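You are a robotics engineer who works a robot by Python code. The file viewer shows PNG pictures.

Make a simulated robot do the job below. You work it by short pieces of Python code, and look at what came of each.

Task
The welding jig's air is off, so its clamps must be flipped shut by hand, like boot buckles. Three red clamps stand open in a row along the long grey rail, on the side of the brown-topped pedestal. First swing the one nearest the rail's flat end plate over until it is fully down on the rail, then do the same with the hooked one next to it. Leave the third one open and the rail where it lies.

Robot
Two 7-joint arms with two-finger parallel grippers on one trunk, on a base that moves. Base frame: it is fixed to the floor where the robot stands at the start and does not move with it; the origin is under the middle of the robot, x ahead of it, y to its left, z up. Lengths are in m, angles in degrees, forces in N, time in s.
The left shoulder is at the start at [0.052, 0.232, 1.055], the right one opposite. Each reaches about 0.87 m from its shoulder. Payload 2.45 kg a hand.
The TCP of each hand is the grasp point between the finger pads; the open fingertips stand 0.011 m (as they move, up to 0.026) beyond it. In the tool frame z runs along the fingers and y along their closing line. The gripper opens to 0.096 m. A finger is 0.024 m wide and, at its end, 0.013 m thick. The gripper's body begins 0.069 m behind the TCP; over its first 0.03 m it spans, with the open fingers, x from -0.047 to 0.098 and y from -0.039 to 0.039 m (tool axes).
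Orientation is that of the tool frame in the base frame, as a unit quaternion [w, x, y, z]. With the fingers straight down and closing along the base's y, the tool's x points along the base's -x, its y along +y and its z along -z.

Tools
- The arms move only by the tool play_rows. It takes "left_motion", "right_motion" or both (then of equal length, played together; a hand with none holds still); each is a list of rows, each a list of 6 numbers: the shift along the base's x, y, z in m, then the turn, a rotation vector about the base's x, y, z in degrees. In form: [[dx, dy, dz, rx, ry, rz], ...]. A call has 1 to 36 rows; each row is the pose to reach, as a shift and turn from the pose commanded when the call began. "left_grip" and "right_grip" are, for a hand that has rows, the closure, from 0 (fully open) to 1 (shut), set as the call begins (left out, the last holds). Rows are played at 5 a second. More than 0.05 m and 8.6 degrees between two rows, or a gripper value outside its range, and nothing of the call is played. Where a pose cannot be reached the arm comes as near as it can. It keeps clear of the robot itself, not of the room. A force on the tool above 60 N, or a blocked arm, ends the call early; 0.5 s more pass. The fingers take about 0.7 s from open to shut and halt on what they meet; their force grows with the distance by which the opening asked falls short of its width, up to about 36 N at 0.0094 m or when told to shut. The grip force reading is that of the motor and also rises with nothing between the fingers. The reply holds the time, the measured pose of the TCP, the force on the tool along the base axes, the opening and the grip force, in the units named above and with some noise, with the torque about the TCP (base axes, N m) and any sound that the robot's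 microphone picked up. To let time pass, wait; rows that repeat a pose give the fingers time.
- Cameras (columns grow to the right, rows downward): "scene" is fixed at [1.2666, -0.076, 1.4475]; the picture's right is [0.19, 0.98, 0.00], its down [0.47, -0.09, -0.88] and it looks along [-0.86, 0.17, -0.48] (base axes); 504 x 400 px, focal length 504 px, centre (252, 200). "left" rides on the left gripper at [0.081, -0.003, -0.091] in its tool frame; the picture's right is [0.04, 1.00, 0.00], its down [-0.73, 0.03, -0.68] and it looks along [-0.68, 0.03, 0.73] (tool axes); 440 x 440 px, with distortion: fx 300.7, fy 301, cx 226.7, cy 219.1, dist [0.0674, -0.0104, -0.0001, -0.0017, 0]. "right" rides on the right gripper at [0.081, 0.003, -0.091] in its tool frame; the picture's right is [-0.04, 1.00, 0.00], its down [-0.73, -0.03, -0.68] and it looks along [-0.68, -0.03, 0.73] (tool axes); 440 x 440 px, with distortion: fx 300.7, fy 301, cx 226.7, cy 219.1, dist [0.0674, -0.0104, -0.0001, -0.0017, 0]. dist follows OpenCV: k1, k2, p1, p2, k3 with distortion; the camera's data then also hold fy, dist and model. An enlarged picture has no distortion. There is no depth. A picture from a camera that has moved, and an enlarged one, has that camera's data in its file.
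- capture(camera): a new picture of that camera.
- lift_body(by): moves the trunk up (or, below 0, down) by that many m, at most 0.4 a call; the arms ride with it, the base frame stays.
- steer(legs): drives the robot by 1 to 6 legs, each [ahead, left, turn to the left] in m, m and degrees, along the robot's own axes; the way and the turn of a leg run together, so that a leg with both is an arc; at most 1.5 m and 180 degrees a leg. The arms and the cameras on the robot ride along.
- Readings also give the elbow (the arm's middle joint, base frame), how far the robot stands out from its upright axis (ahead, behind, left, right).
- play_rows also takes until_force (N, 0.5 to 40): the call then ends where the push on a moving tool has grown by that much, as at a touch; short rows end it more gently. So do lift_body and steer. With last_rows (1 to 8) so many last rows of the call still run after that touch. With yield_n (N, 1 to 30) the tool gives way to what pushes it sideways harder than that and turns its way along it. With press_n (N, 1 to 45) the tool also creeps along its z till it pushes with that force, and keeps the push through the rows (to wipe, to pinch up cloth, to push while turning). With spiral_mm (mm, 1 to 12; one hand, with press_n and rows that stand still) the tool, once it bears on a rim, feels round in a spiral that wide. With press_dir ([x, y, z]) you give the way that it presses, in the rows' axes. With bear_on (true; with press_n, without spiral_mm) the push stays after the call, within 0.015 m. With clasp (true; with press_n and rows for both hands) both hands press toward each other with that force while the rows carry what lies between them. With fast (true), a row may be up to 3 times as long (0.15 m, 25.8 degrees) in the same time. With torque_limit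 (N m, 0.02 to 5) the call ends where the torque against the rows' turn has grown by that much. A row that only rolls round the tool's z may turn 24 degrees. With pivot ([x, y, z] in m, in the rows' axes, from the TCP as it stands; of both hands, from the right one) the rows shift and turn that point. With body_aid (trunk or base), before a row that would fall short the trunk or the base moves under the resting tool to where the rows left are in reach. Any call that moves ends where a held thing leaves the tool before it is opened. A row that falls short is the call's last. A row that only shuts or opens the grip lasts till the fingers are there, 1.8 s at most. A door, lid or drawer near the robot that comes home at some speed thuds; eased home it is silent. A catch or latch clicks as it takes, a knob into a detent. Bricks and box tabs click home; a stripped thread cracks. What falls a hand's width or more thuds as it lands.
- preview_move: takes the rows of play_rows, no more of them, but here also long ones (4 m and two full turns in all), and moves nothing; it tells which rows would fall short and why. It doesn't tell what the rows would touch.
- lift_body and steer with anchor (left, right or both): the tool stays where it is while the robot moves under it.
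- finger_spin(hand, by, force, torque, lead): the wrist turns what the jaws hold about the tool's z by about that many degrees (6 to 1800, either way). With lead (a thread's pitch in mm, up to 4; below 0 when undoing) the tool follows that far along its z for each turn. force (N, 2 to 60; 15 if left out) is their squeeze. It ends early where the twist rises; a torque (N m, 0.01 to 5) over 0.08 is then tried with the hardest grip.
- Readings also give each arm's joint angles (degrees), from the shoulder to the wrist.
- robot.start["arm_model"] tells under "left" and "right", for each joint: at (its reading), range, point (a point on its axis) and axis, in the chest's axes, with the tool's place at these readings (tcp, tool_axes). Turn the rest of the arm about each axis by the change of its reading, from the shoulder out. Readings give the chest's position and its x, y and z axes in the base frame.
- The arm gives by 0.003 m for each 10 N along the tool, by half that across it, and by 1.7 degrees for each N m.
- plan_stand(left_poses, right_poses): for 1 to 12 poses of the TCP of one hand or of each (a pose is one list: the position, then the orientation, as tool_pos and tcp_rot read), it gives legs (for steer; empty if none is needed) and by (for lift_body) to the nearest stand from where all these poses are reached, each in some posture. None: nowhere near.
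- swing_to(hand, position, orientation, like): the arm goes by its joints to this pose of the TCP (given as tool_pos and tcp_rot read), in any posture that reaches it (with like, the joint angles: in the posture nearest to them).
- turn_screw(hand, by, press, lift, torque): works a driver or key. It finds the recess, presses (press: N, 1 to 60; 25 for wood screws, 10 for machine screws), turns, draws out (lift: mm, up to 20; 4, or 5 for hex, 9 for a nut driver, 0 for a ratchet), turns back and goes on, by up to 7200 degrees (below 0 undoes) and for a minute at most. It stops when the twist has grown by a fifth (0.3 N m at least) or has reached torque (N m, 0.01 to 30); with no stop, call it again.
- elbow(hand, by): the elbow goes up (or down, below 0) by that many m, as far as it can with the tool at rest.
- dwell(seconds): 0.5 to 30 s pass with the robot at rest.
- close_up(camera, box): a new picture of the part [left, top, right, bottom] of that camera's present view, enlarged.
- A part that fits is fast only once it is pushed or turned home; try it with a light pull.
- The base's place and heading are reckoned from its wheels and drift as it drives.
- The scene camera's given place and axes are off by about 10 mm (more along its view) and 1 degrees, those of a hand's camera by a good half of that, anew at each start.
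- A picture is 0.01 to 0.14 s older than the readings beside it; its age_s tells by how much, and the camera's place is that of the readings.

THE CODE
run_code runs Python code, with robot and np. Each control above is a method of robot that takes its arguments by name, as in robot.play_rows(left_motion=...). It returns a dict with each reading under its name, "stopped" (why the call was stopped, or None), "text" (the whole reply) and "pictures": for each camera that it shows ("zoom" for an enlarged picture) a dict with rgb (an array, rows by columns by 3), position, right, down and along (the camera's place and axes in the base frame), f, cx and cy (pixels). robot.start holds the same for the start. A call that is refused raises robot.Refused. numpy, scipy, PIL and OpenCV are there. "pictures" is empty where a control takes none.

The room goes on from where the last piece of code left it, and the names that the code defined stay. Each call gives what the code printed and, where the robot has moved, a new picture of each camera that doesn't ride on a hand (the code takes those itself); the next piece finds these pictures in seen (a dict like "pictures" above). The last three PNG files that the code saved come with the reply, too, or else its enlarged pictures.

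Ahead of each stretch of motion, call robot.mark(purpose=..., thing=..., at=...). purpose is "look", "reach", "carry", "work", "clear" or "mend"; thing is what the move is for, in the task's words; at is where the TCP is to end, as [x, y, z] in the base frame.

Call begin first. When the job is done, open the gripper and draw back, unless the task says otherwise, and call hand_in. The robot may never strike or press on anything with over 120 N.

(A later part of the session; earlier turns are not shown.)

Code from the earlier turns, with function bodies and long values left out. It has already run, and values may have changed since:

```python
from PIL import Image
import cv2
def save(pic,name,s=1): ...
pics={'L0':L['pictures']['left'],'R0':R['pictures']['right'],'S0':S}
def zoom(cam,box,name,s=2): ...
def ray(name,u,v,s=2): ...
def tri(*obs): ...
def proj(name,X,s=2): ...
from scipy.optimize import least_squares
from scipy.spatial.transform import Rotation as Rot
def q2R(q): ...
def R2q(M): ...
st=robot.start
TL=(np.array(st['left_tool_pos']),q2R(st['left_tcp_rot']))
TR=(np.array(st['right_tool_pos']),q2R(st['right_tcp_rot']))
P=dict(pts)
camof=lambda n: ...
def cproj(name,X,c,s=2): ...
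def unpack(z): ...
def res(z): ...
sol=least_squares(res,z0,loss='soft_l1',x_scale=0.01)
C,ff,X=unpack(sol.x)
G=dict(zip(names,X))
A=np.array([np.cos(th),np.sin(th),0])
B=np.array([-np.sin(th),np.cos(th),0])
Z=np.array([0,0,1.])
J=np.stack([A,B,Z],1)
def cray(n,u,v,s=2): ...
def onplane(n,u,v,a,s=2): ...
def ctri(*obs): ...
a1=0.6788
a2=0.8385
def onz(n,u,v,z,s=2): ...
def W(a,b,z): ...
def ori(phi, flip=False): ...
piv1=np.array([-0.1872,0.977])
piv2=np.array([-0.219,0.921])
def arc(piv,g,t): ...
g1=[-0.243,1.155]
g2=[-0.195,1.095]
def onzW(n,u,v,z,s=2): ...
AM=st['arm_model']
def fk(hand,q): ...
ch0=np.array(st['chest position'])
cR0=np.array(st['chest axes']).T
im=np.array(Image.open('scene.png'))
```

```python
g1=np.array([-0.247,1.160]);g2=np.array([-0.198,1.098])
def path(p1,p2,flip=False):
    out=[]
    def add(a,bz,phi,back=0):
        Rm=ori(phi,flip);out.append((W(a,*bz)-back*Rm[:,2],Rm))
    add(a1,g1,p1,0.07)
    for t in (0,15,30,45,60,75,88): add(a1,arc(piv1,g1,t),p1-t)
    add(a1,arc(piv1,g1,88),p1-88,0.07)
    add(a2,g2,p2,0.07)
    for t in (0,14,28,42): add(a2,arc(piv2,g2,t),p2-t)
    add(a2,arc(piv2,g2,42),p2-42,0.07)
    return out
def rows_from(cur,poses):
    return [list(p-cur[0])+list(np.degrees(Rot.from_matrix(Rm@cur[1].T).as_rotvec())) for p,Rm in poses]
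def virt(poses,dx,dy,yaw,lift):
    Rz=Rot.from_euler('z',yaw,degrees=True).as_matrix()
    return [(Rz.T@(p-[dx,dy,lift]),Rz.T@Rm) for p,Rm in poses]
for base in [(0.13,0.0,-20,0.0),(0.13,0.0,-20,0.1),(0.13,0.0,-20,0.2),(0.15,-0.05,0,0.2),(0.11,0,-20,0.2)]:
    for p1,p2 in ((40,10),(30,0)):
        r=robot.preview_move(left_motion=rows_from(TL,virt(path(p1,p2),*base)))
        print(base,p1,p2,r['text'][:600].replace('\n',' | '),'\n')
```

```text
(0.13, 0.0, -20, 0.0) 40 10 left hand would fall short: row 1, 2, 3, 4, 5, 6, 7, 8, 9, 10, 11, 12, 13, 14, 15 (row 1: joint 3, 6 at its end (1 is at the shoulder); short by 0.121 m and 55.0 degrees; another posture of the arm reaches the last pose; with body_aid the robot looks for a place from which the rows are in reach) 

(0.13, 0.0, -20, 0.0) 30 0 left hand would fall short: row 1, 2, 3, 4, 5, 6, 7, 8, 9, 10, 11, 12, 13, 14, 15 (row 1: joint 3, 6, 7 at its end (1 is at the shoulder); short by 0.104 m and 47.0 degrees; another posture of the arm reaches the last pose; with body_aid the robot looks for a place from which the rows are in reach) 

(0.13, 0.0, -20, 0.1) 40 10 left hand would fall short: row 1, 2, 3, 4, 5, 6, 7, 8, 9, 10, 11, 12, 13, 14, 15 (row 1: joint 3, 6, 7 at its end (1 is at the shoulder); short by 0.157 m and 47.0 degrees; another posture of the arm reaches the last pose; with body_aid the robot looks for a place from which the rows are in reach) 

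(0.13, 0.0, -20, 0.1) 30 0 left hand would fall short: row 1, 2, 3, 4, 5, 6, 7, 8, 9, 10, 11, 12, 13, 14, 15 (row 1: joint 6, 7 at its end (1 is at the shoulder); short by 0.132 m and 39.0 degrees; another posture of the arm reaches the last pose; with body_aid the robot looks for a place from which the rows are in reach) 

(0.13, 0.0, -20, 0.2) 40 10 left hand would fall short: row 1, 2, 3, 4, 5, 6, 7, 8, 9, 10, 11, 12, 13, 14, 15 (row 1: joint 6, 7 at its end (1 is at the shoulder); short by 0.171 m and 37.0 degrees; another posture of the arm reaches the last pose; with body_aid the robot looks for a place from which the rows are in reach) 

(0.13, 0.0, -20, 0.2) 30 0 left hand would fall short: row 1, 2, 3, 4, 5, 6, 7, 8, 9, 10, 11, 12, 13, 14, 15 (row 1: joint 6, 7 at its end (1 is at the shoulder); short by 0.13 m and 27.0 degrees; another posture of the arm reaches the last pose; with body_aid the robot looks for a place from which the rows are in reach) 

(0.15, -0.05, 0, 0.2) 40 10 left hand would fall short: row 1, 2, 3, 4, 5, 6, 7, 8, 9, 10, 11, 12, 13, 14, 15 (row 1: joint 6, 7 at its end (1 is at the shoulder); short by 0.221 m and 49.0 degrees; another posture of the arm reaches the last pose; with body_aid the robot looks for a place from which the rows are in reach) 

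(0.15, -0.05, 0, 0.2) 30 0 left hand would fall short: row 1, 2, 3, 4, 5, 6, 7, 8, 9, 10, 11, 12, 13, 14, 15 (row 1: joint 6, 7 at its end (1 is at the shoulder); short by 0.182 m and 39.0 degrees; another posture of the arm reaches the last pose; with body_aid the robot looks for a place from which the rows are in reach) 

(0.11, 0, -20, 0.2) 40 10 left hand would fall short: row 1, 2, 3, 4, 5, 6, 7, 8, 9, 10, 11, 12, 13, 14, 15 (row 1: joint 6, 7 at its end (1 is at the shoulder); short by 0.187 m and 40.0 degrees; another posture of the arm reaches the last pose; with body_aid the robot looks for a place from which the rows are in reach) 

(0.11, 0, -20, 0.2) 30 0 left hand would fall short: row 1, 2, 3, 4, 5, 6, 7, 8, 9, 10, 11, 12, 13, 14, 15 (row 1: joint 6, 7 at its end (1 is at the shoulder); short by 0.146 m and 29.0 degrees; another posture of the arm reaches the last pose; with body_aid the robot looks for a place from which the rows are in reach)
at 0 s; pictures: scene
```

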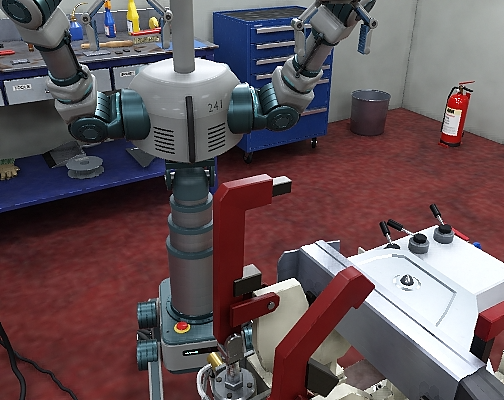

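```python
def ik(hand,p,Rm,q0,qref=None,w=0.002,margin=4):
    lo=np.array(AM[hand]['range'])[:,0];hi=np.array(AM[hand]['range'])[:,1]
    pc=cR0.T@(p-ch0);Rc=cR0.T@Rm
    qref=q0 if qref is None else qref
    def f(q):
        pp,RR,_=fk(hand,q)
        lim=np.maximum(0,20-np.minimum(q-lo,hi-q))
        return np.concatenate([(pp-pc)*1000,np.degrees(Rot.from_matrix(RR@Rc.T).as_rotvec())*3,(q-qref)*w*5,lim*0.03])
    s=least_squares(f,np.clip(q0,lo+0.5,hi-0.5),bounds=(lo+0.1,hi-0.1),max_nfev=60)
    return s.x,np.linalg.norm(s.fun[:3]),np.linalg.norm(s.fun[3:6])/3
def follow(hand,poses,q0,show=True):
    q=np.array(q0,float);out=[]
    for p,Rm in poses:
        q,e1,e2=ik(hand,p,Rm,q);out.append(q)
        if show: print(np.round(q).astype(int),round(e1,1),round(e2,1),np.round(ch0+cR0@fk(hand,q)[2][3],2))
    return out
for flip in (False,True):
  for lift in (0.1,0.25):
    ps=virt(path(35,5,flip),0.13,0,-20,lift)
    print('flip',flip,'lift',lift)
    q0=np.array(AM['left']['at']);q0[6]=-150 if not flip else -40
    follow('left',ps,q0)
```

```text
flip False lift 0.1
[ 134   16 -112   65  -63  115 -172] 43.0 23.4 [0.34 0.3  1.24]
[ 130   21 -113   74  -65  115 -172] 30.9 17.2 [0.34 0.33 1.22]
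[ 128   35 -100   84  -69  115 -172] 19.1 10.8 [0.32 0.4  1.2 ]
[ 119   49  -82   97  -75  115 -172] 12.4 7.0 [0.28 0.47 1.14]
[  96   60  -51  109  -80  115 -172] 11.8 6.6 [0.25 0.52 1.07]
[  62   61  -11  119  -85  115 -172] 17.9 9.9 [0.21 0.53 0.98]
[  38   53   18  127  -89  115 -172] 30.1 16.4 [0.17 0.51 0.89]
[ -66   73   82  140  -97   49 -172] 32.3 23.4 [-0.01  0.57  1.03]
[  24   49   45  128  -81  115 -172] 45.0 23.4 [0.13 0.5  0.86]
[ 121   41  -91   74  -90  102 -172] 48.8 30.0 [0.31 0.43 1.16]
[ 120   43 -101   80  -90   94 -172] 41.0 27.9 [0.31 0.44 1.15]
[ 123   55 -105   91  -90   82 -172] 34.5 26.7 [0.26 0.5  1.14]
[ 140   64 -130  103  -90   59 -172] 30.2 26.9 [0.19 0.53 1.16]
[ 151   72 -147  109  -96   41 -172] 29.5 27.1 [0.15 0.55 1.13]
[ 163   78 -147  111  -93   54 -172] 35.6 31.5 [0.11 0.56 1.12]
flip False lift 0.25
[ 116   17 -106   67  -75  115 -172] 26.4 14.3 [0.38 0.3  1.15]
[ 110   22 -104   74  -80  115 -172] 18.2 10.0 [0.38 0.34 1.11]
[ 104   37  -87   90  -87  115 -172] 9.5 5.4 [0.34 0.42 1.08]
[  96   52  -75  106  -90  108 -172] 8.4 5.2 [0.29 0.49 1.05]
[ 103   69  -86  120  -90   87 -172] 11.8 8.5 [0.2  0.54 1.07]
[ 152   81 -147  130  -96   60 -172] 17.2 12.7 [0.11 0.57 1.1 ]
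[ -11  133  -27  122 -144  -22 -129] 0.0 0.0 [0.15 0.49 1.26]
[  -7  116  -34  117 -144  -27 -143] 0.0 0.0 [0.11 0.55 1.18]
[   2  125  -48  117 -143  -40 -144] 0.0 0.0 [0.09 0.53 1.23]
[ -38  147    3   78 -164  -43  -86] 35.7 40.8 [0.28 0.42 1.23]
[ -44  147    3   80 -164  -35  -90] 33.9 37.4 [0.3  0.42 1.21]
[ -43  147    0   80 -164  -37  -91] 18.3 20.7 [0.3  0.42 1.21]
[ -43  147   -3   81 -164  -38  -92] 3.4 3.9 [0.3  0.42 1.21]
[ -46  138   -3   82 -151  -38 -111] 0.0 0.0 [0.28 0.46 1.18]
[ -34  139  -14   85 -150  -44 -112] 0.0 0.0 [0.25 0.46 1.22]
flip True lift 0.1
[ 139   -2 -147   43  -42  115  -32] 11.3 7.2 [0.33 0.2  1.26]
[ 136    5 -142   53  -47  115  -26] 0.0 0.0 [0.34 0.24 1.24]
[ 144   23 -133   76  -51  104  -16] 0.0 0.0 [0.29 0.35 1.27]
[ 150   42 -128   92  -56   95  -12] 0.0 0.0 [0.24 0.44 1.25]
[ 151   61 -123  106  -62   88  -10] 0.0 0.0 [0.18 0.52 1.19]
[ 151   81 -119  116  -67   82  -14] 0.0 0.0 [0.11 0.57 1.11]
[ 150   99 -120  121  -69   74  -24] 0.0 0.0 [0.05 0.58 1.03]
[ 150  112 -125  122  -68   67  -36] 0.0 0.0 [-0.    0.56  0.96]
[ 150  116 -113  119  -63   80  -38] 0.0 0.0 [-0.02  0.55  0.95]
[ 127   20 -126   29  -60  105  -46] 0.0 0.0 [0.35 0.33 1.19]
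[ 126   27 -126   46  -60   95  -39] 0.0 0.0 [0.34 0.37 1.18]
[ 131   45 -124   66  -61   83  -36] 0.0 0.0 [0.28 0.45 1.18]
[ 131   59 -122   77  -60   72  -38] 0.0 0.0 [0.23 0.51 1.15]
[ 128   72 -120   84  -55   61  -47] 0.0 0.0 [0.18 0.55 1.11]
[ 135   75 -118   82  -56   72  -47] 0.0 0.0 [0.15 0.56 1.11]
flip True lift 0.25
[ 123    2 -135   47  -54  112  -21] 0.0 0.0 [0.38 0.22 1.18]
[ 122   11 -133   64  -59  104  -13] 0.0 0.0 [0.37 0.28 1.17]
[ 129   30 -128   87  -63   92   -6] 0.0 0.0 [0.33 0.38 1.2 ]
[ 134   48 -127  103  -70   81   -4] 0.0 0.0 [0.27 0.47 1.19]
[ 137   67 -127  115  -77   73   -7] 0.0 0.0 [0.19 0.54 1.14]
[ 135   86 -127  122  -82   64  -16] 0.0 0.0 [0.1  0.57 1.07]
[ 129  101 -128  122  -78   51  -35] 0.0 0.0 [0.03 0.57 1.02]
[ 120  105 -132  117  -57   37  -64] 0.0 0.0 [-0.01  0.57  1.01]
[ 119  115 -119  117  -56   51  -64] 0.0 0.0 [-0.06  0.55  1.  ]
[ 119   30 -125   52  -64   87  -35] 0.0 0.0 [0.35 0.38 1.15]
[ 114   31 -126   55  -65   80  -33] 0.0 0.0 [0.35 0.39 1.12]
[ 117   48 -124   71  -66   67  -34] 0.0 0.0 [0.3  0.47 1.12]
[ 114   61 -121   80  -64   56  -41] 0.0 0.0 [0.24 0.52 1.09]
[ 105   71 -116   82  -52   45  -59] 0.0 0.0 [0.19 0.55 1.06]
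[ 112   78 -114   85  -55   55  -56] 0.0 0.0 [0.15 0.56 1.07]
at 0 s; pictures: none, as the robot has not moved
```

```python
from scipy.spatial.transform import Slerp
def interp(P0,P1,n):
    sl=Slerp([0,1],Rot.from_matrix([P0[1],P1[1]]))
    return [(P0[0]+(P1[0]-P0[0])*t,sl(t).as_matrix()) for t in np.linspace(0,1,n+1)[1:]]
for base in [(0.13,0.03,-20,0.22),(0.12,0.03,-20,0.22),(0.13,0.03,-20,0.15)]:
  for p1,p2 in ((35,5),(30,0),(30,10)):
    ps=virt(path(p1,p2,True),*base)
    low=(TL[0]-[0,0,base[3]],TL[1])
    full=[low]+interp(low,ps[0],6)+ps[1:]
    r=robot.preview_move(left_motion=rows_from(TL,full))
    print(base,p1,p2,r['text'][:400].replace('\n',' | '))
ps=virt(path(30,5,True),0.13,0.03,-20,0.22);low=(TL[0]-[0,0,0.22],TL[1])
_=follow('left',interp(TL,low,3)+interp(low,ps[0],6)+ps[1:],AM['left']['at'])
```

```text
(0.13, 0.03, -20, 0.22) 35 5 every row is in reach
(0.13, 0.03, -20, 0.22) 30 0 every row is in reach
(0.13, 0.03, -20, 0.22) 30 10 every row is in reach
(0.12, 0.03, -20, 0.22) 35 5 left hand would fall short: row 7 (row 7: joint 3, 6 at its end (1 is at the shoulder); short by 0.005 m and 3.0 degrees; another posture of the arm reaches the last pose; with body_aid the robot looks for a place from which the rows are in reach)
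(0.12, 0.03, -20, 0.22) 30 0 every row is in reach
(0.12, 0.03, -20, 0.22) 30 10 every row is in reach
(0.13, 0.03, -20, 0.15) 35 5 left hand would fall short: row 7, 8 (row 7: joint 3, 6 at its end (1 is at the shoulder); short by 0.018 m and 14.0 degrees; another posture of the arm reaches the last pose; with body_aid the robot looks for a place from which the rows are in reach)
(0.13, 0.03, -20, 0.15) 30 0 left hand would fall short: row 7 (row 7: joint 3, 6 at its end (1 is at the shoulder); short by 0.007 m and 6.0 degrees; another posture of the arm reaches the last pose; with body_aid the robot looks for a place from which the rows are in reach)
(0.13, 0.03, -20, 0.15) 30 10 left hand would fall short: row 7 (row 7: joint 3, 6 at its end (1 is at the shoulder); short by 0.007 m and 6.0 degrees; another posture of the arm reaches the last pose; with body_aid the robot looks for a place from which the rows are in reach)
[ 159   29 -124   76  -42  105 -143] 0.0 0.0 [0.22 0.38 1.32]
[ 154   36 -121   89  -48   97 -136] 0.0 0.0 [0.23 0.41 1.29]
[ 150   40 -124   99  -53   88 -133] 0.0 0.0 [0.24 0.43 1.26]
[ 150   33 -127   97  -55   87 -111] 0.0 0.0 [0.26 0.4  1.28]
[ 147   27 -128   92  -57   89  -90] 0.0 0.0 [0.28 0.37 1.28]
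[ 143   20 -128   85  -58   93  -70] 0.0 0.0 [0.3  0.33 1.27]
[ 138   14 -130   74  -56   98  -52] 0.0 0.0 [0.33 0.29 1.25]
[ 133    7 -132   61  -54  104  -36] 0.0 0.0 [0.35 0.25 1.23]
[ 125    0 -133   43  -52  113  -22] 0.0 0.0 [0.37 0.21 1.19]
[ 125    9 -132   61  -55  103  -13] 0.0 0.0 [0.37 0.26 1.19]
[ 133   27 -127   85  -59   90   -6] 0.0 0.0 [0.33 0.37 1.22]
[ 138   45 -127  103  -65   78   -4] 0.0 0.0 [0.26 0.46 1.2 ]
[ 140   64 -127  116  -73   69   -5] 0.0 0.0 [0.19 0.53 1.15]
[ 138   84 -127  123  -79   60  -14] 0.0 0.0 [0.11 0.57 1.08]
[ 132  100 -128  125  -76   48  -31] 0.0 0.0 [0.03 0.57 1.02]
[ 123  105 -132  121  -55   34  -62] 0.0 0.0 [-0.    0.57  1.01]
[ 121  116 -120  121  -54   49  -63] 0.0 0.0 [-0.06  0.55  0.99]
[ 121   25 -126   46  -61   90  -35] 0.0 0.0 [0.36 0.35 1.16]
[ 116   27 -127   52  -62   83  -33] 0.0 0.0 [0.36 0.37 1.13]
[ 120   44 -125   71  -64   69  -32] 0.0 0.0 [0.31 0.45 1.13]
[ 118   58 -123   81  -63   57  -37] 0.0 0.0 [0.25 0.51 1.11]
[ 111   69 -119   85  -54   46  -52] 0.0 0.0 [0.2  0.54 1.07]
[ 118   76 -117   88  -57   55  -50] 0.0 0.0 [0.16 0.56 1.08]
at 0 s; pictures: scene
```

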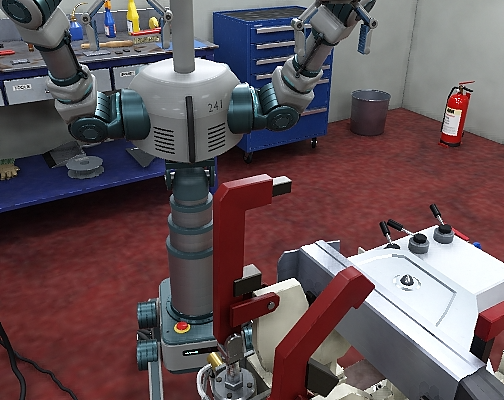

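```python
calL_t=TL[1].T@C['L'][:3];calL_r=TL[1].T@C['L'][3:]
calR_t=TR[1].T@C['R'][:3];calR_r=TR[1].T@C['R'][3:]
robot.mark(purpose='reach',thing='the red clamp nearest the end plate',at=[0.65,0.07,1.29])
r=robot.steer(legs=[[0.124,0.054,-20]])
print(r['text'])
if r['stopped'] is None:
    r=robot.lift_body(by=0.22,anchor='left');print(r['text'])
last=r
c=robot.capture(camera='left')['pictures']['left'];pics['L1']=c;save(c,'L1.png',2)
```

```text
clock: 2.1
left_tool_pos: [0.6535, 0.0758, 1.2864]
left_tcp_rot: [-0.001, 0.171, 0.985, 0.0]
left_contact_force: [-0.2, 0.3, 0.1]
left_wrist_torque: [0.01, -0.03, -0.01]
left_finger_gap: 0.0961
left_grip_force: 0.1
left_joint angles: [161.6, 21.2, -126.6, 57.8, -38.3, 115.1, -150.7]
left_elbow: [0.4518, 0.2732, 1.339]
right_tool_pos: [0.5109, -0.2134, 1.2991]
right_tcp_rot: [-0.001, 0.171, 0.985, -0.001]
right_contact_force: [0.9, -0.1, 0.6]
right_wrist_torque: [0.03, -0.01, 0.0]
right_finger_gap: 0.096
right_grip_force: 0.1
right_joint angles: [161.1, 13.0, -116.3, 58.4, -34.3, 115.2, -136.2]
right_elbow: [0.2478, -0.3091, 1.3505]
trunk travel left (down, up): [-0.225, 0.342]
robot x, y, heading: [0.1324, 0.0339, -19.8]
stands out: [0.528, 0.313, 0.416, 0.364]
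chest position: [0.1673, 0.0212, 1.0572]
chest axes: [[0.9293, -0.3334, -0.159], [0.3376, 0.9413, -0.0006], [0.1499, -0.0531, 0.9873]]
clock: 6.0
left_tool_pos: [0.6551, 0.0746, 1.2853]
left_tcp_rot: [-0.001, 0.171, 0.985, 0.0]
left_contact_force: [-0.6, -0.2, -0.2]
left_wrist_torque: [0.0, 0.02, 0.01]
left_finger_gap: 0.0961
left_grip_force: 0.0
left_joint angles: [145.8, 32.4, -134.9, 92.8, -46.0, 82.7, -141.0]
left_elbow: [0.4662, 0.3314, 1.5139]
right_tool_pos: [0.5136, -0.2147, 1.5183]
right_tcp_rot: [0.0, 0.171, 0.985, -0.001]
right_contact_force: [0.0, -1.1, 1.0]
right_wrist_torque: [-0.01, -0.03, 0.01]
right_finger_gap: 0.096
right_grip_force: 0.0
right_joint angles: [151.4, 8.2, -124.0, 50.2, -31.6, 114.9, -143.5]
right_elbow: [0.2399, -0.2787, 1.5698]
trunk travel left (down, up): [-0.445, 0.122]
robot x, y, heading: [0.1323, 0.0338, -19.8]
stands out: [0.529, 0.313, 0.482, 0.337]
chest position: [0.1397, 0.0314, 1.2765]
chest axes: [[0.9412, -0.3375, -0.0114], [0.3375, 0.9413, -0.001], [0.0111, -0.0029, 0.9999]]
at 6 s; pictures: scene, L1.png
```

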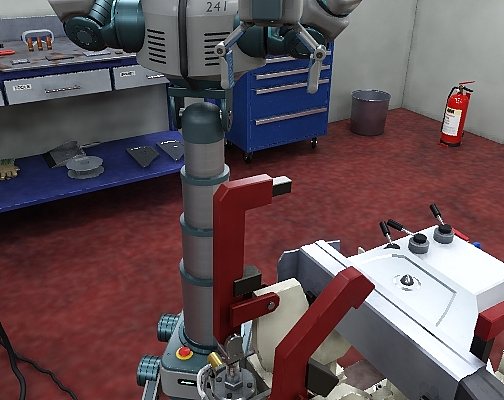

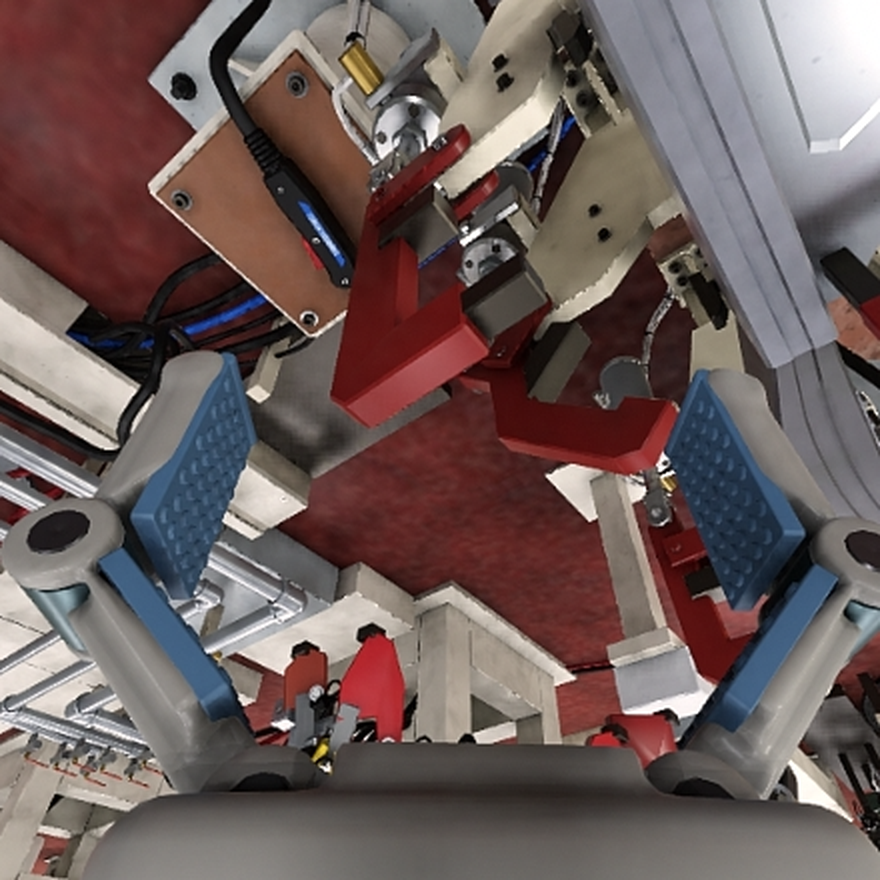

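```python
zoom('left',[155,50,285,220],'L1a')
zoom('left',[220,130,350,260],'L1b')
zoom('left',[70,10,200,180],'L1c')
TL1=(np.array(last['left_tool_pos']),q2R(last['left_tcp_rot']))
c1=np.concatenate([TL1[1]@calL_t,TL1[1]@calL_r])
for n,ks in (('L1a',['c1 top near-left','c1 top near-right','c1 top far-right','c1 top far-left','c1 pad top near right','c1 pad top far right','c1 rod pin']),('L1b',['c2 ch near-left','c2 ch near-right','c2 ch far-right','c2 ch far-left','c2 tip near','c2 tip far','c2 knee near']),('L1c',['b1','b2','b3','t1','t2','t3'])):
    for k in ks: print(n,k,np.round(cproj(n,G[k],c1)))
```

```text
L1a (440, 440, 3) {'f': 794.5, 'cx': 237.3, 'cy': 437.6}
L1b (440, 440, 3) {'f': 1023.6, 'cx': 23.3, 'cy': 301.0}
L1c (440, 440, 3) {'f': 803.7, 'cx': 459.5, 'cy': 542.3}
L1a c1 top near-left [165. 778.]
L1a c1 top near-right [467. 569.]
L1a c1 top far-right [533. 644.]
L1a c1 top far-left [232. 839.]
L1a c1 pad top near right [628. 429.]
L1a c1 pad top far right [690. 505.]
L1a c1 rod pin [253. 170.]
L1b c2 ch near-left [558. 665.]
L1b c2 ch near-right [650. 633.]
L1b c2 ch far-right [692. 692.]
L1b c2 ch far-left [603. 720.]
L1b c2 tip near [741. 471.]
L1b c2 tip far [782. 524.]
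L1b c2 knee near [171. 590.]
L1c b1 [190. 459.]
L1c b2 [494. 160.]
L1c b3 [519. 764.]
L1c t1 [449. 428.]
L1c t2 [541. 559.]
L1c t3 [618. 667.]
at 6 s; pictures: L1a.png, L1b.png, L1c.png
```

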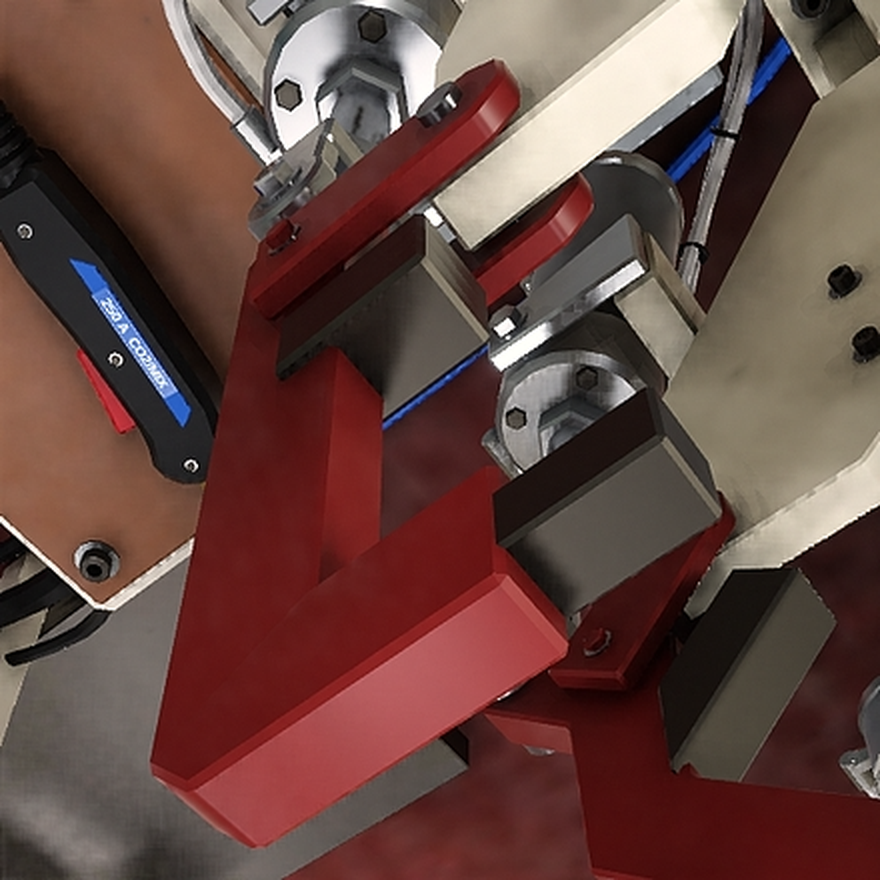

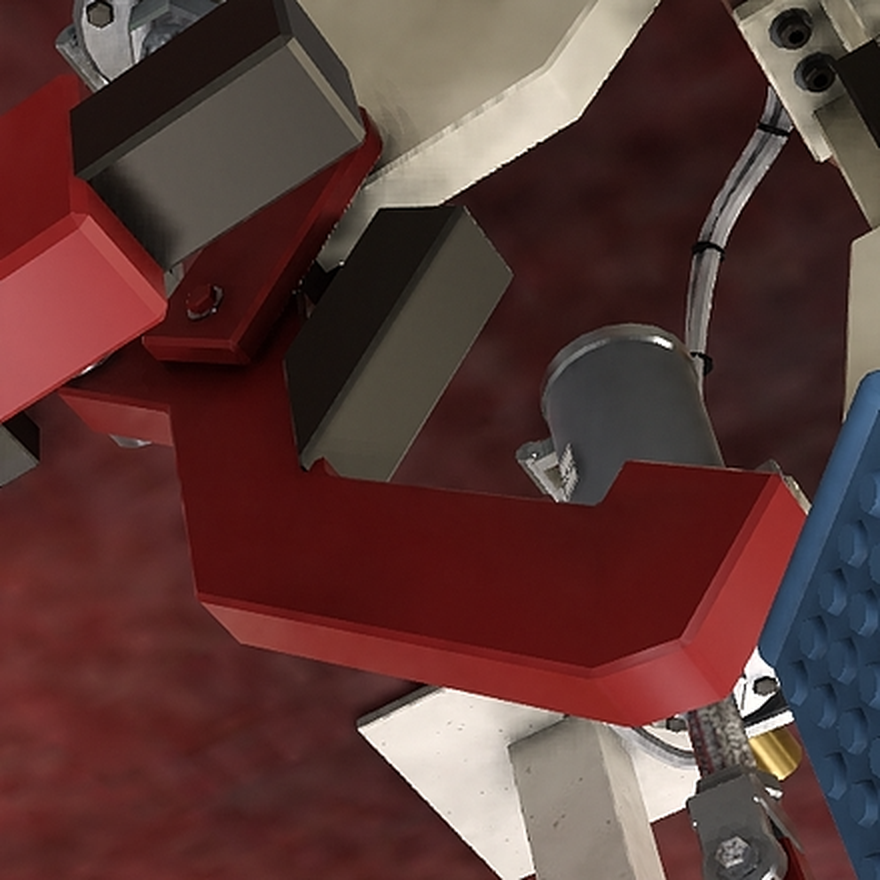

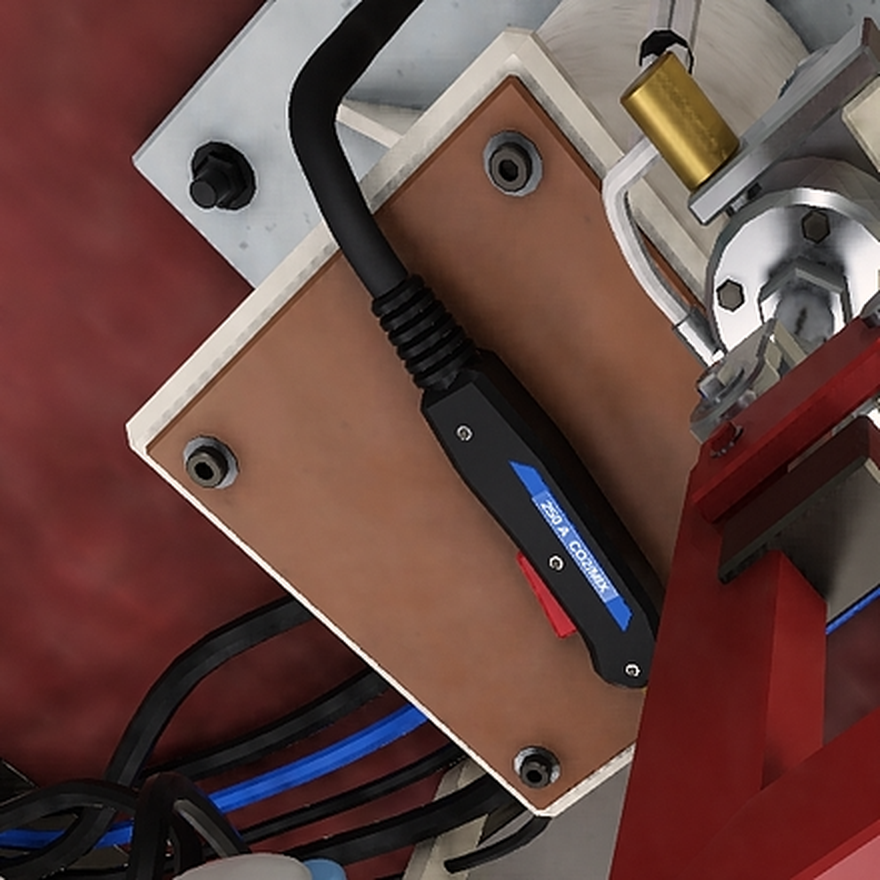

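```python
obs=[('L1a','c1 top near-left',190,787),('L1a','c1 top near-right',499,573),('L1a','c1 top far-right',565,648),('L1a','c1 top far-left',258,847),('L1a','c1 pad top near right',660,433),('L1a','c1 pad top far right',720,513),('L1a','c1 rod pin',262,180),('L1a','c1 block top near-right',424,258),
('L1b','c2 ch near-left',591,672),('L1b','c2 ch near-right',683,640),('L1b','c2 ch far-right',727,697),('L1b','c2 ch far-left',637,726),('L1b','c2 tip near',775,475),('L1b','c2 knee near',198,597),
('L1c','b1',203,466),('L1c','b2',507,170),('L1c','b3',535,771),('L1c','t1',464,433),('L1c','t2',556,563),('L1c','t3',632,670),('L1c','ped corner',133,158)]
def T_drift(d,X):  # true -> odometry frame, about the clamp
    c0=np.array([0.75,0.1,1.05]);return Rot.from_rotvec(d[3:]).apply(np.array(X)-c0)+c0+d[:3]
def rs(d):
    r=[]
    for n,k,u,v in obs: r+=list((cproj(n,T_drift(d,G[k]),c1)-[u,v])/3)
    return np.array(r+list(d/[0.02,0.02,0.002,0.003,0.003,0.02]))
s=least_squares(rs,np.zeros(6),loss='soft_l1',x_scale=0.01);D=s.x
print(D[:3],J.T@D[:3],np.degrees(D[3:]));print(np.round(rs(D)[:-6].reshape(-1,2)*3).T)
# hinge pin of clamp 1 from this view
o,d=cray('Rz2',512,255)
o2,d2=ray('L1a',436,102);o2=o2+c1[:3];d2=Rot.from_rotvec(c1[3:]).apply(d2)
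c0=np.array([0.75,0.1,1.05]);Ri=Rot.from_rotvec(D[3:]).inv();o2=Ri.apply(o2-D[:3]-c0)+c0;d2=Ri.apply(d2)
M1=np.eye(3)-np.outer(d,d);M2=np.eye(3)-np.outer(d2,d2);Xp=np.linalg.solve(M1+M2,M1@o+M2@o2);print('pin1',J.T@Xp,np.linalg.norm(M1@(Xp-o)))
def odo(poses): return [(T_drift(D,p),Rot.from_rotvec([0,0,D[5]]).as_matrix()@Rm) for p,Rm in poses]
for p1,p2 in ((35,10),(30,10),(30,5),(25,0)):
    ps=odo(path(p1,p2,True))
    r=robot.preview_move(left_motion=rows_from(TL1,interp(TL1,ps[0],6)+ps[1:]))
    print(p1,p2,r['text'][:400].replace('\n',' | '))
```

```text
[0.0012 0.0049 0.0021] [0.0028 0.0041 0.0021] [ 0.0467 -0.0922  0.3366]
[[ 2. -1. -1.  2. -0.  1.  9. -6.  0.  1. -1. -1. -0. -0.  1.  0. -2. -1. -1. -0.  0.]
 [-1.  2.  2.  0.  1. -3. -5.  0. -1. -1.  1.  0.  0. -1.  0. -4. -2.  1.  1.  2.  2.]]
pin1 [ 0.6562 -0.1872  0.9779] 0.00012158143262637065
35 10 left hand would fall short: row 6, 15 (row 6: joint 3, 6 at its end (1 is at the shoulder); short by 0.014 m and 11.0 degrees; another posture of the arm reaches the last pose; with body_aid the robot looks for a place from which the rows are in reach)
30 10 left hand would fall short: row 15 (row 15: the arm is stretched; short by 0.006 m and 1.0 degrees; another posture of the arm reaches the last pose; with body_aid the robot looks for a place from which the rows are in reach)
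30 5 every row is in reach
25 0 every row is in reach
at 6 s; pictures: scene
```

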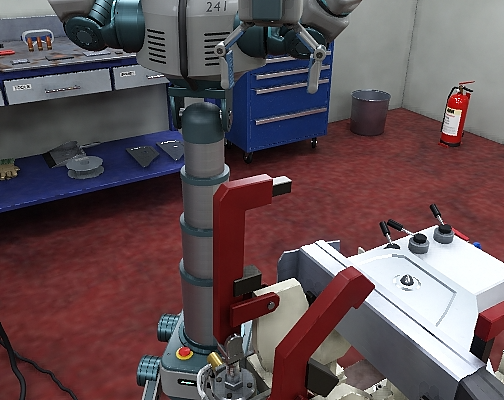

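```python
piv1=np.array([-0.1872,0.9775]);g1=np.array([-0.245,1.160]);PH1=28
def pose(a,bz,phi,back=0):
    Rm=ori(phi,True);return odo([(W(a,*bz)-back*Rm[:,2],Rm)])[0]
def ease(n,k=3):
    v=np.array([min(1,(i+1)/k,(n-i)/k) for i in range(n)]);return np.cumsum(v)/v.sum()
def lerp(P0,P1,ts):
    sl=Slerp([0,1],Rot.from_matrix([P0[1],P1[1]]))
    return [(P0[0]+(P1[0]-P0[0])*t,sl(min(t,1)).as_matrix()) for t in ts]
def meas(r): return (np.array(r['left_tool_pos']),q2R(r['left_tcp_rot']))
def brief(r):
    print('stopped:',r['stopped']);print('\n'.join(l for l in r['text'].split('\n') if not l.startswith(('right','trunk','stands','chest axes'))))
cmd=TL1
tgt=pose(a1,g1,PH1,0.055)
ps=lerp(cmd,tgt,ease(19))
rows=rows_from(cmd,ps)
print(robot.preview_move(left_motion=rows)['text'])
robot.mark(purpose='reach',thing='the red clamp nearest the end plate',at=list(pose(a1,g1,PH1)[0]))
last=robot.play_rows(left_motion=rows,left_grip=0.4);brief(last);cmd=tgt;print(tgt[0],R2q(tgt[1]))
c=robot.capture(camera='left')['pictures']['left'];pics['L2']=c;save(c,'L2.png',2)
T=meas(last);c2=np.concatenate([T[1]@calL_t,T[1]@calL_r])
zoom('left',[140,120,320,300],'L2a')
for k in ['c1 top near-left','c1 top near-right','c1 top far-right','c1 top far-left']: print(k,cproj('L2a',T_drift(D,G[k]),c2))
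```

```text
every row is in reach
stopped: None
clock: 10.8
left_tool_pos: [0.7297, -0.0152, 1.2129]
left_tcp_rot: [-0.137, 0.797, -0.553, -0.2]
left_contact_force: [0.0, -0.4, 0.2]
left_wrist_torque: [0.01, -0.01, 0.02]
left_finger_gap: 0.0579
left_grip_force: 0.0
left_joint angles: [114.9, 0.0, -133.8, 39.1, -52.4, 111.3, -24.4]
left_elbow: [0.5267, 0.1142, 1.3977]
left joints allow a turn about the tool's z of: [150.0, -200.0]
robot x, y, heading: [0.1324, 0.0338, -19.8]
chest position: [0.1402, 0.03, 1.2768]
[ 0.7322 -0.0152  1.2105] [np.float64(-0.1378311928499316), np.float64(0.7974171454883492), np.float64(-0.5528107203290076), np.float64(-0.19881842431752017)]
L2a (440, 440, 3) {'f': 739.2, 'cx': 211.7, 'cy': 241.8}
c1 top near-left [489.5192 244.5426]
c1 top near-right [459.2904 431.8399]
c1 top far-right [347.4852 428.7835]
c1 top far-left [337.9696 237.3328]
at 11 s; pictures: scene, L2.png, L2a.png
```

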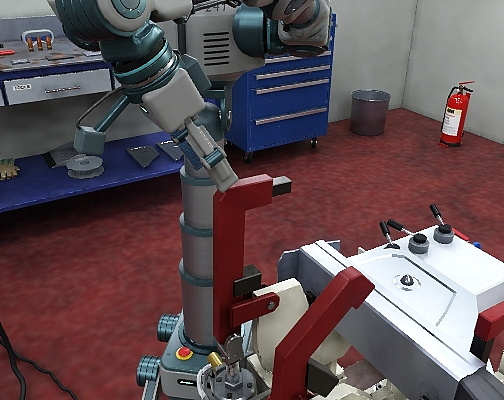

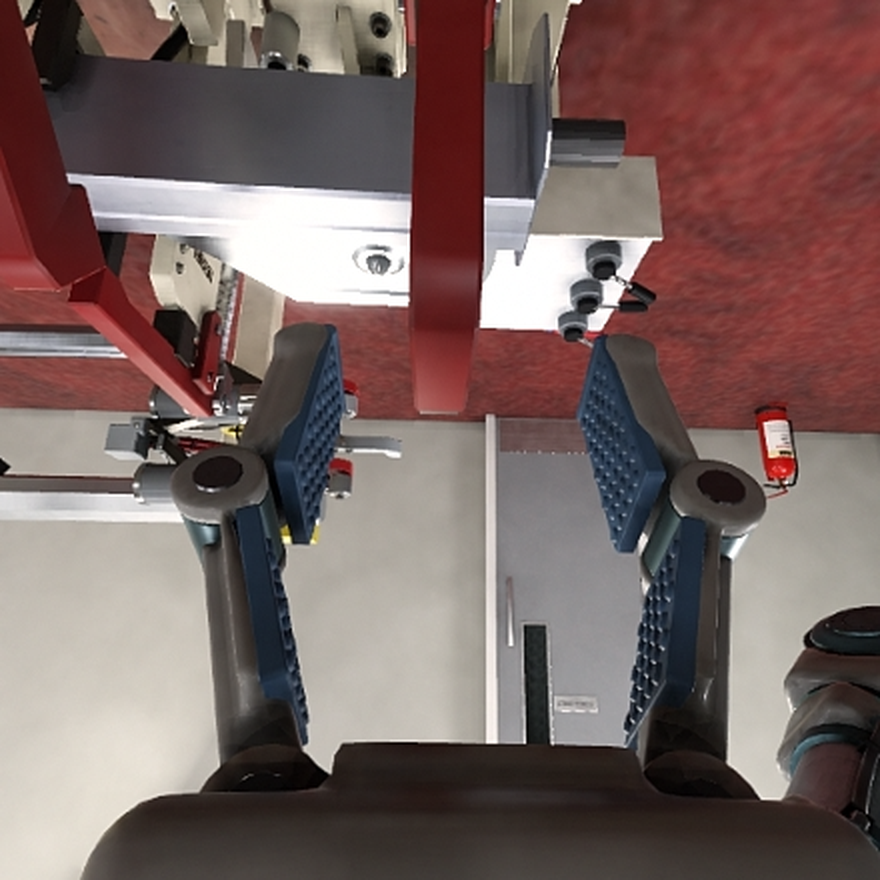

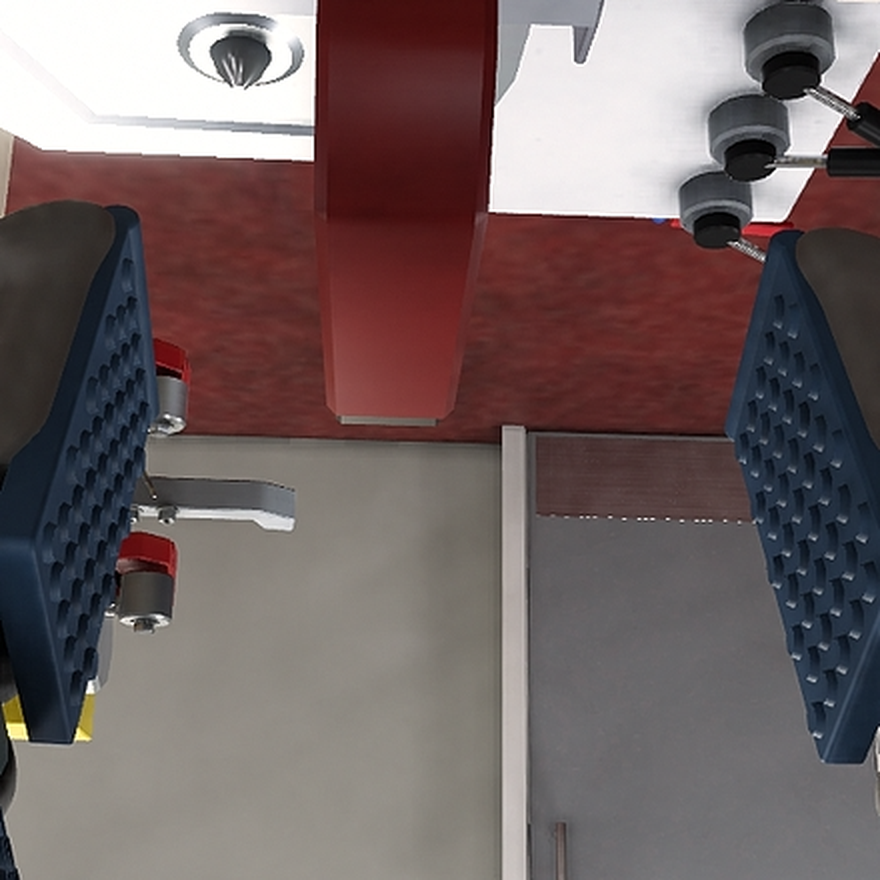

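```python
obs2=[o for o in obs if o[1]!='c1 rod pin']+[('L2a','c1 top near-left',478,222),('L2a','c1 top near-right',446,418),('L2a','c1 top far-right',335,415),('L2a','c1 top far-left',327,217),('L2a','gus pin',240,88),('L2','rail nl',531,198),('L2','rail nr',528,234),('L1a','pin1',436,102)]
P['pin1']=[('Rz2',512,255)];G['pin1']=Xp
names=list(P)
toolR={'L1a':TL1[1],'L1b':TL1[1],'L1c':TL1[1],'L2a':T[1],'L2':T[1]}
def res2(z):
    d=z[:6];r=list(res(z[6:]));Cc,_,Xx=unpack(z[6:]);g=dict(zip(names,Xx))
    ct=TL[1].T@Cc['L'][:3];cr=TL[1].T@Cc['L'][3:]
    for n,k,u,v in obs2:
        c=np.concatenate([toolR[n]@ct,toolR[n]@cr]);r+=list((cproj(n,T_drift(d,g[k]),c)-[u,v])/(3 if n!='L2' else 3))
    return np.array(r+list(d/[0.02,0.02,0.0007,0.001,0.001,0.02]))
z0=np.concatenate([D,sol.x[:27],np.array([G[k] for k in names]).ravel()])
s2=least_squares(res2,z0,loss='soft_l1',x_scale=0.01)
D=s2.x[:6];C,ff,X=unpack(s2.x[6:]);G=dict(zip(names,X))
calL_t=TL[1].T@C['L'][:3];calL_r=TL[1].T@C['L'][3:]
print(D[:3],np.degrees(D[3:]));
for h in C: print(h,C[h][:3],np.degrees(C[h][3:]))
print(np.round(res2(s2.x)[-6-2*len(obs2):-6].reshape(-1,2)*3).T)
for k in names:
    if k.startswith(('c1','c2','pin','rail')): print(k,J.T@G[k],J.T@T_drift(D,G[k]))
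print('tcp in jig axes (odo)',J.T@T[0])
for k1,k2,off in (('b1','b3',0),('b1','b2',90),('c1 top near-left','c1 top near-right',90),('c1 top far-left','c1 top far-right',90),('rail nl','rail nr',90),('ep tl','ep tr',90)):
    d=G[k2]-G[k1];print(k1,k2,np.degrees(np.arctan2(d[1],d[0]))-off)
```

```text
[ 0.0018  0.004  -0.0003] [-0.0401 -0.015   0.3329]
S [0.0044 0.0045 0.0043] [0.4215 0.1097 0.1667]
L [-0.0079 -0.0027  0.0007] [ 0.1865 -0.6279  0.0343]
R [ 0.0054 -0.0007 -0.0092] [-0.2469  0.1566 -0.0484]
[[ 2.  0. -0.  1. -0.  0. -4. -0.  0. -1. -2. -1.  0.  2.  1. -0.  0.  0.  0.  1. -0.  3.  2. -1.  0.  2. -5.  0.]
 [-1.  3.  2. -1.  1. -1.  1. -1. -1.  0. -0.  0. -1. -0. -2. -1.  0.  0.  0.  0.  2. -2. -2.  1.  1.  9. 17. -0.]]
c1 top near-left [ 0.6715 -0.2468  1.1744] [ 0.675  -0.2439  1.1742]
c1 top near-right [ 0.6714 -0.1826  1.1723] [ 0.6746 -0.1797  1.172 ]
c1 top far-right [ 0.6885 -0.1826  1.1723] [ 0.6916 -0.1797  1.172 ]
c1 top far-left [ 0.6881 -0.2471  1.1744] [ 0.6917 -0.2441  1.1742]
c1 block top near-right [ 0.6684 -0.1997  1.0336] [ 0.6716 -0.1969  1.0333]
c1 block top far-right [ 0.692  -0.1994  1.0334] [ 0.6953 -0.1965  1.0331]
c1 pad top near right [ 0.6716 -0.1529  1.1623] [ 0.6746 -0.15    1.162 ]
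c1 pad top far right [ 0.6885 -0.1529  1.1618] [ 0.6915 -0.1499  1.1615]
c2 ch near-left [ 0.8316 -0.1876  1.1182] [ 0.8348 -0.1838  1.1179]
c2 ch near-right [ 0.8316 -0.1703  1.1209] [ 0.8347 -0.1665  1.1206]
c2 ch far-right [ 0.8488 -0.1704  1.1217] [ 0.8519 -0.1665  1.1214]
c2 ch far-left [ 0.8487 -0.1875  1.1189] [ 0.8519 -0.1837  1.1186]
c2 tip far [ 0.8485 -0.1454  1.0935] [ 0.8515 -0.1415  1.0932]
c2 tip near [ 0.8319 -0.1459  1.0937] [ 0.8348 -0.1421  1.0934]
c2 pivot near [ 0.8174 -0.2191  0.9246] [ 0.8208 -0.2155  0.9244]
c2 knee near [ 0.8314 -0.2684  1.0456] [ 0.835  -0.2646  1.0454]
c2 rod pin [ 0.8194 -0.2942  0.9285] [ 0.8233 -0.2906  0.9283]
rail nl [ 0.6257 -0.0826  0.9978] [ 0.6283 -0.0801  0.9974]
rail nr [ 0.625  -0.0379  0.9979] [ 0.6273 -0.0354  0.9975]
rail gr [ 0.6254 -0.0526  0.9983] [ 0.6278 -0.0501  0.9979]
c1 plate tr [ 0.6727 -0.1294  0.9851] [ 0.6756 -0.1267  0.9848]
c1 rod pin [ 0.6569 -0.2455  0.9299] [ 0.6605 -0.2429  0.9296]
pin1 [ 0.6581 -0.1882  0.9785] [ 0.6613 -0.1855  0.9782]
tcp in jig axes (odo) [ 0.6796 -0.2662  1.2129]
b1 b3 20.11551462476503
b1 b2 19.702529055064446
c1 top near-left c1 top near-right 20.255637419204817
c1 top far-left c1 top far-right 19.90730433982415
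rail nl rail nr 21.11023104547357
ep tl ep tr 19.885952748272572
at 11 s; pictures: none, as the robot has not moved
```

```python
a1=0.680;a2=0.8402;piv1=np.array([-0.188,0.9783])
print('piv2',onplane('Lz2',463,156,a2-0.0222),onplane('Rz2',446,635,a2-0.0222))
g1=np.array([-0.2455,1.160])
cmd=meas(last)
tgt=pose(a1,g1,PH1)
last=robot.play_rows(left_motion=rows_from(cmd,lerp(cmd,tgt,ease(5,2))));brief(last);cmd=tgt;print(tgt[0])
if last['stopped'] is None and np.linalg.norm(last['left_contact_force'])<4:
    last=robot.play_rows(left_motion=[[0]*6],left_grip=0.88);brief(last)
c=robot.capture(camera='left')['pictures']['left'];pics['L3']=c;save(c,'L3.png',2)
zoom('scene',[170,130,320,250],'S3')
```

```text
piv2 [ 0.818  -0.2197  0.9227] [ 0.818  -0.2192  0.9247]
stopped: None
clock: 12.3
left_tool_pos: [0.7249, 0.0091, 1.1595]
left_tcp_rot: [-0.14, 0.798, -0.551, -0.2]
left_contact_force: [0.0, 0.2, -0.1]
left_wrist_torque: [-0.01, -0.02, 0.0]
left_finger_gap: 0.0579
left_grip_force: 0.0
left_joint angles: [113.6, 6.9, -131.7, 52.9, -56.1, 103.7, -17.5]
left_elbow: [0.5455, 0.1547, 1.3952]
left joints allow a turn about the tool's z of: [150.0, -190.0]
robot x, y, heading: [0.1323, 0.0338, -19.8]
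chest position: [0.1394, 0.0301, 1.2791]
[0.7253 0.0084 1.1598]
stopped: None
clock: 13.2
left_tool_pos: [0.7255, 0.0092, 1.1598]
left_tcp_rot: [-0.139, 0.796, -0.554, -0.2]
left_contact_force: [1.5, 0.1, 0.9]
left_mean force: [0.4, 0.15, 0.96]
left_wrist_torque: [-0.04, 0.0, -0.13]
left_finger_gap: 0.0192
left_grip_force: 28.0
left_joint angles: [113.6, 7.0, -131.7, 52.9, -56.2, 103.9, -17.7]
left_elbow: [0.5429, 0.1523, 1.3954]
left joints allow a turn about the tool's z of: [150.0, -190.0]
robot x, y, heading: [0.1323, 0.0338, -19.8]
chest position: [0.1394, 0.0303, 1.2791]
S3 (400, 504, 3) {'f': 1678.3, 'cx': 275.3, 'cy': 233.3}
at 13 s; pictures: scene, L3.png, S3.png
```

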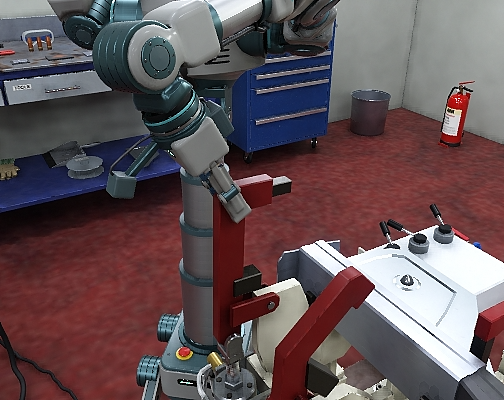

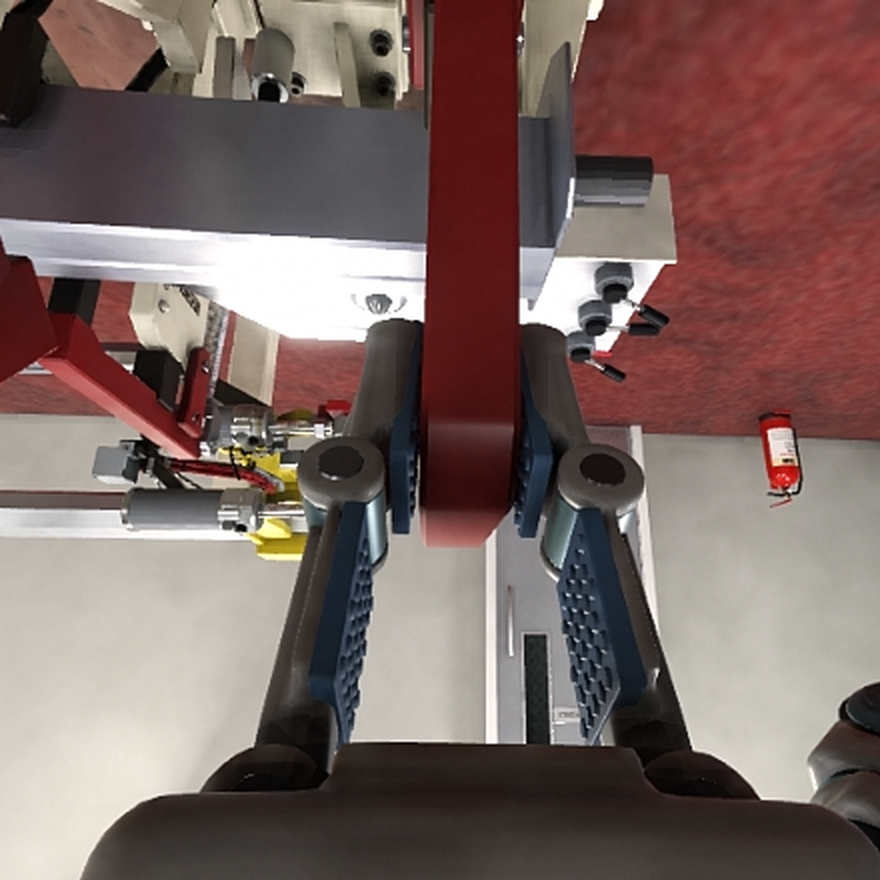

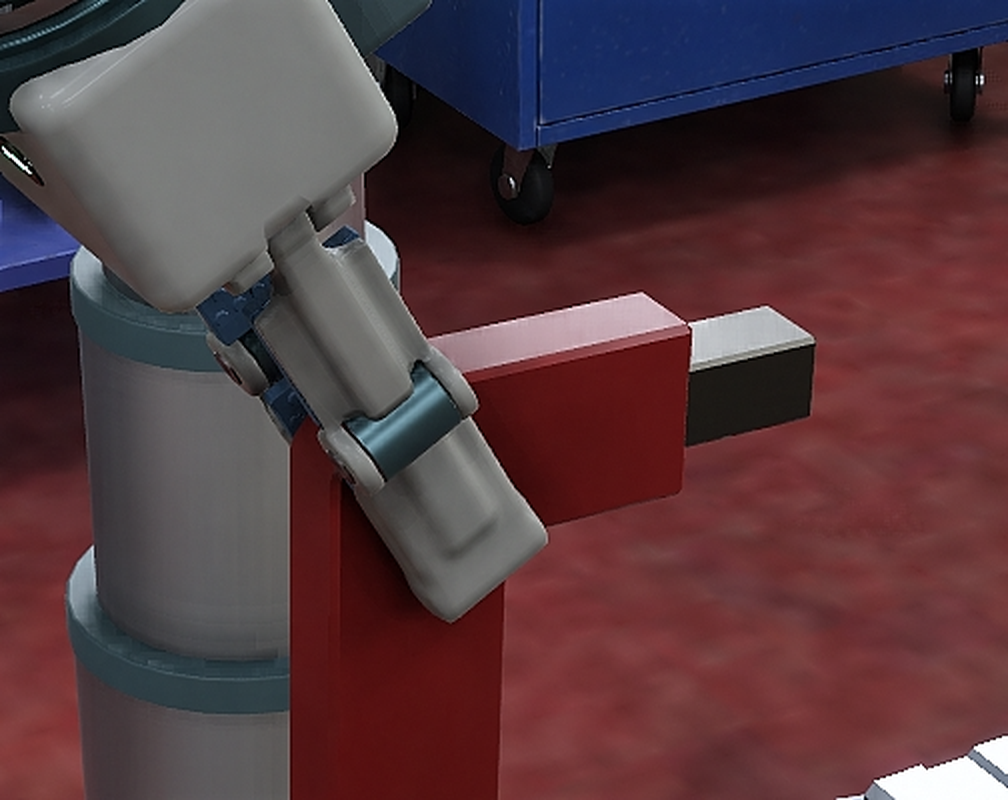

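```python
robot.mark(purpose='work',thing='the red clamp nearest the end plate',at=list(pose(a1,arc(piv1,g1,88),PH1-88)[0]))
ts=78*ease(18)
ps=[pose(a1,arc(piv1,g1,t),PH1-t) for t in ts]
last=robot.play_rows(left_motion=rows_from(cmd,ps));brief(last);cmd=ps[-1];print(cmd[0],R2q(cmd[1]))
print('force in jig axes',J.T@np.array(last['left_contact_force']),J.T@np.array(last['left_wrist_torque']))
c=robot.capture(camera='left')['pictures']['left'];pics['L4']=c;save(c,'L4.png',2)
zoom('scene',[230,180,430,340],'S4')
```

```text
stopped: None
clock: 17.2
left_tool_pos: [0.6489, 0.2142, 1.0757]
left_tcp_rot: [0.241, 0.743, -0.514, 0.355]
left_contact_force: [8.5, -10.5, 8.2]
left_wrist_torque: [-0.44, -0.31, 0.04]
left_finger_gap: 0.0192
left_grip_force: 28.9
left_joint angles: [116.5, 95.8, -127.1, 120.1, -67.2, 37.1, -41.2]
left_elbow: [0.3475, 0.5679, 1.26]
left joints allow a turn about the tool's z of: [130.0, -210.0]
robot x, y, heading: [0.1323, 0.0338, -19.8]
chest position: [0.1391, 0.0293, 1.2785]
[0.647  0.2174 1.0719] [np.float64(0.24079137421108202), np.float64(0.7448132466561473), np.float64(-0.5163787683946722), np.float64(0.3473121208110495)]
force in jig axes [  4.3516 -12.7892   8.2   ] [-0.52  -0.139  0.04 ]
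S4 (400, 504, 3) {'f': 1258.7, 'cx': 57.0, 'cy': 50.0}
at 17 s; pictures: scene, L4.png, S4.png
```

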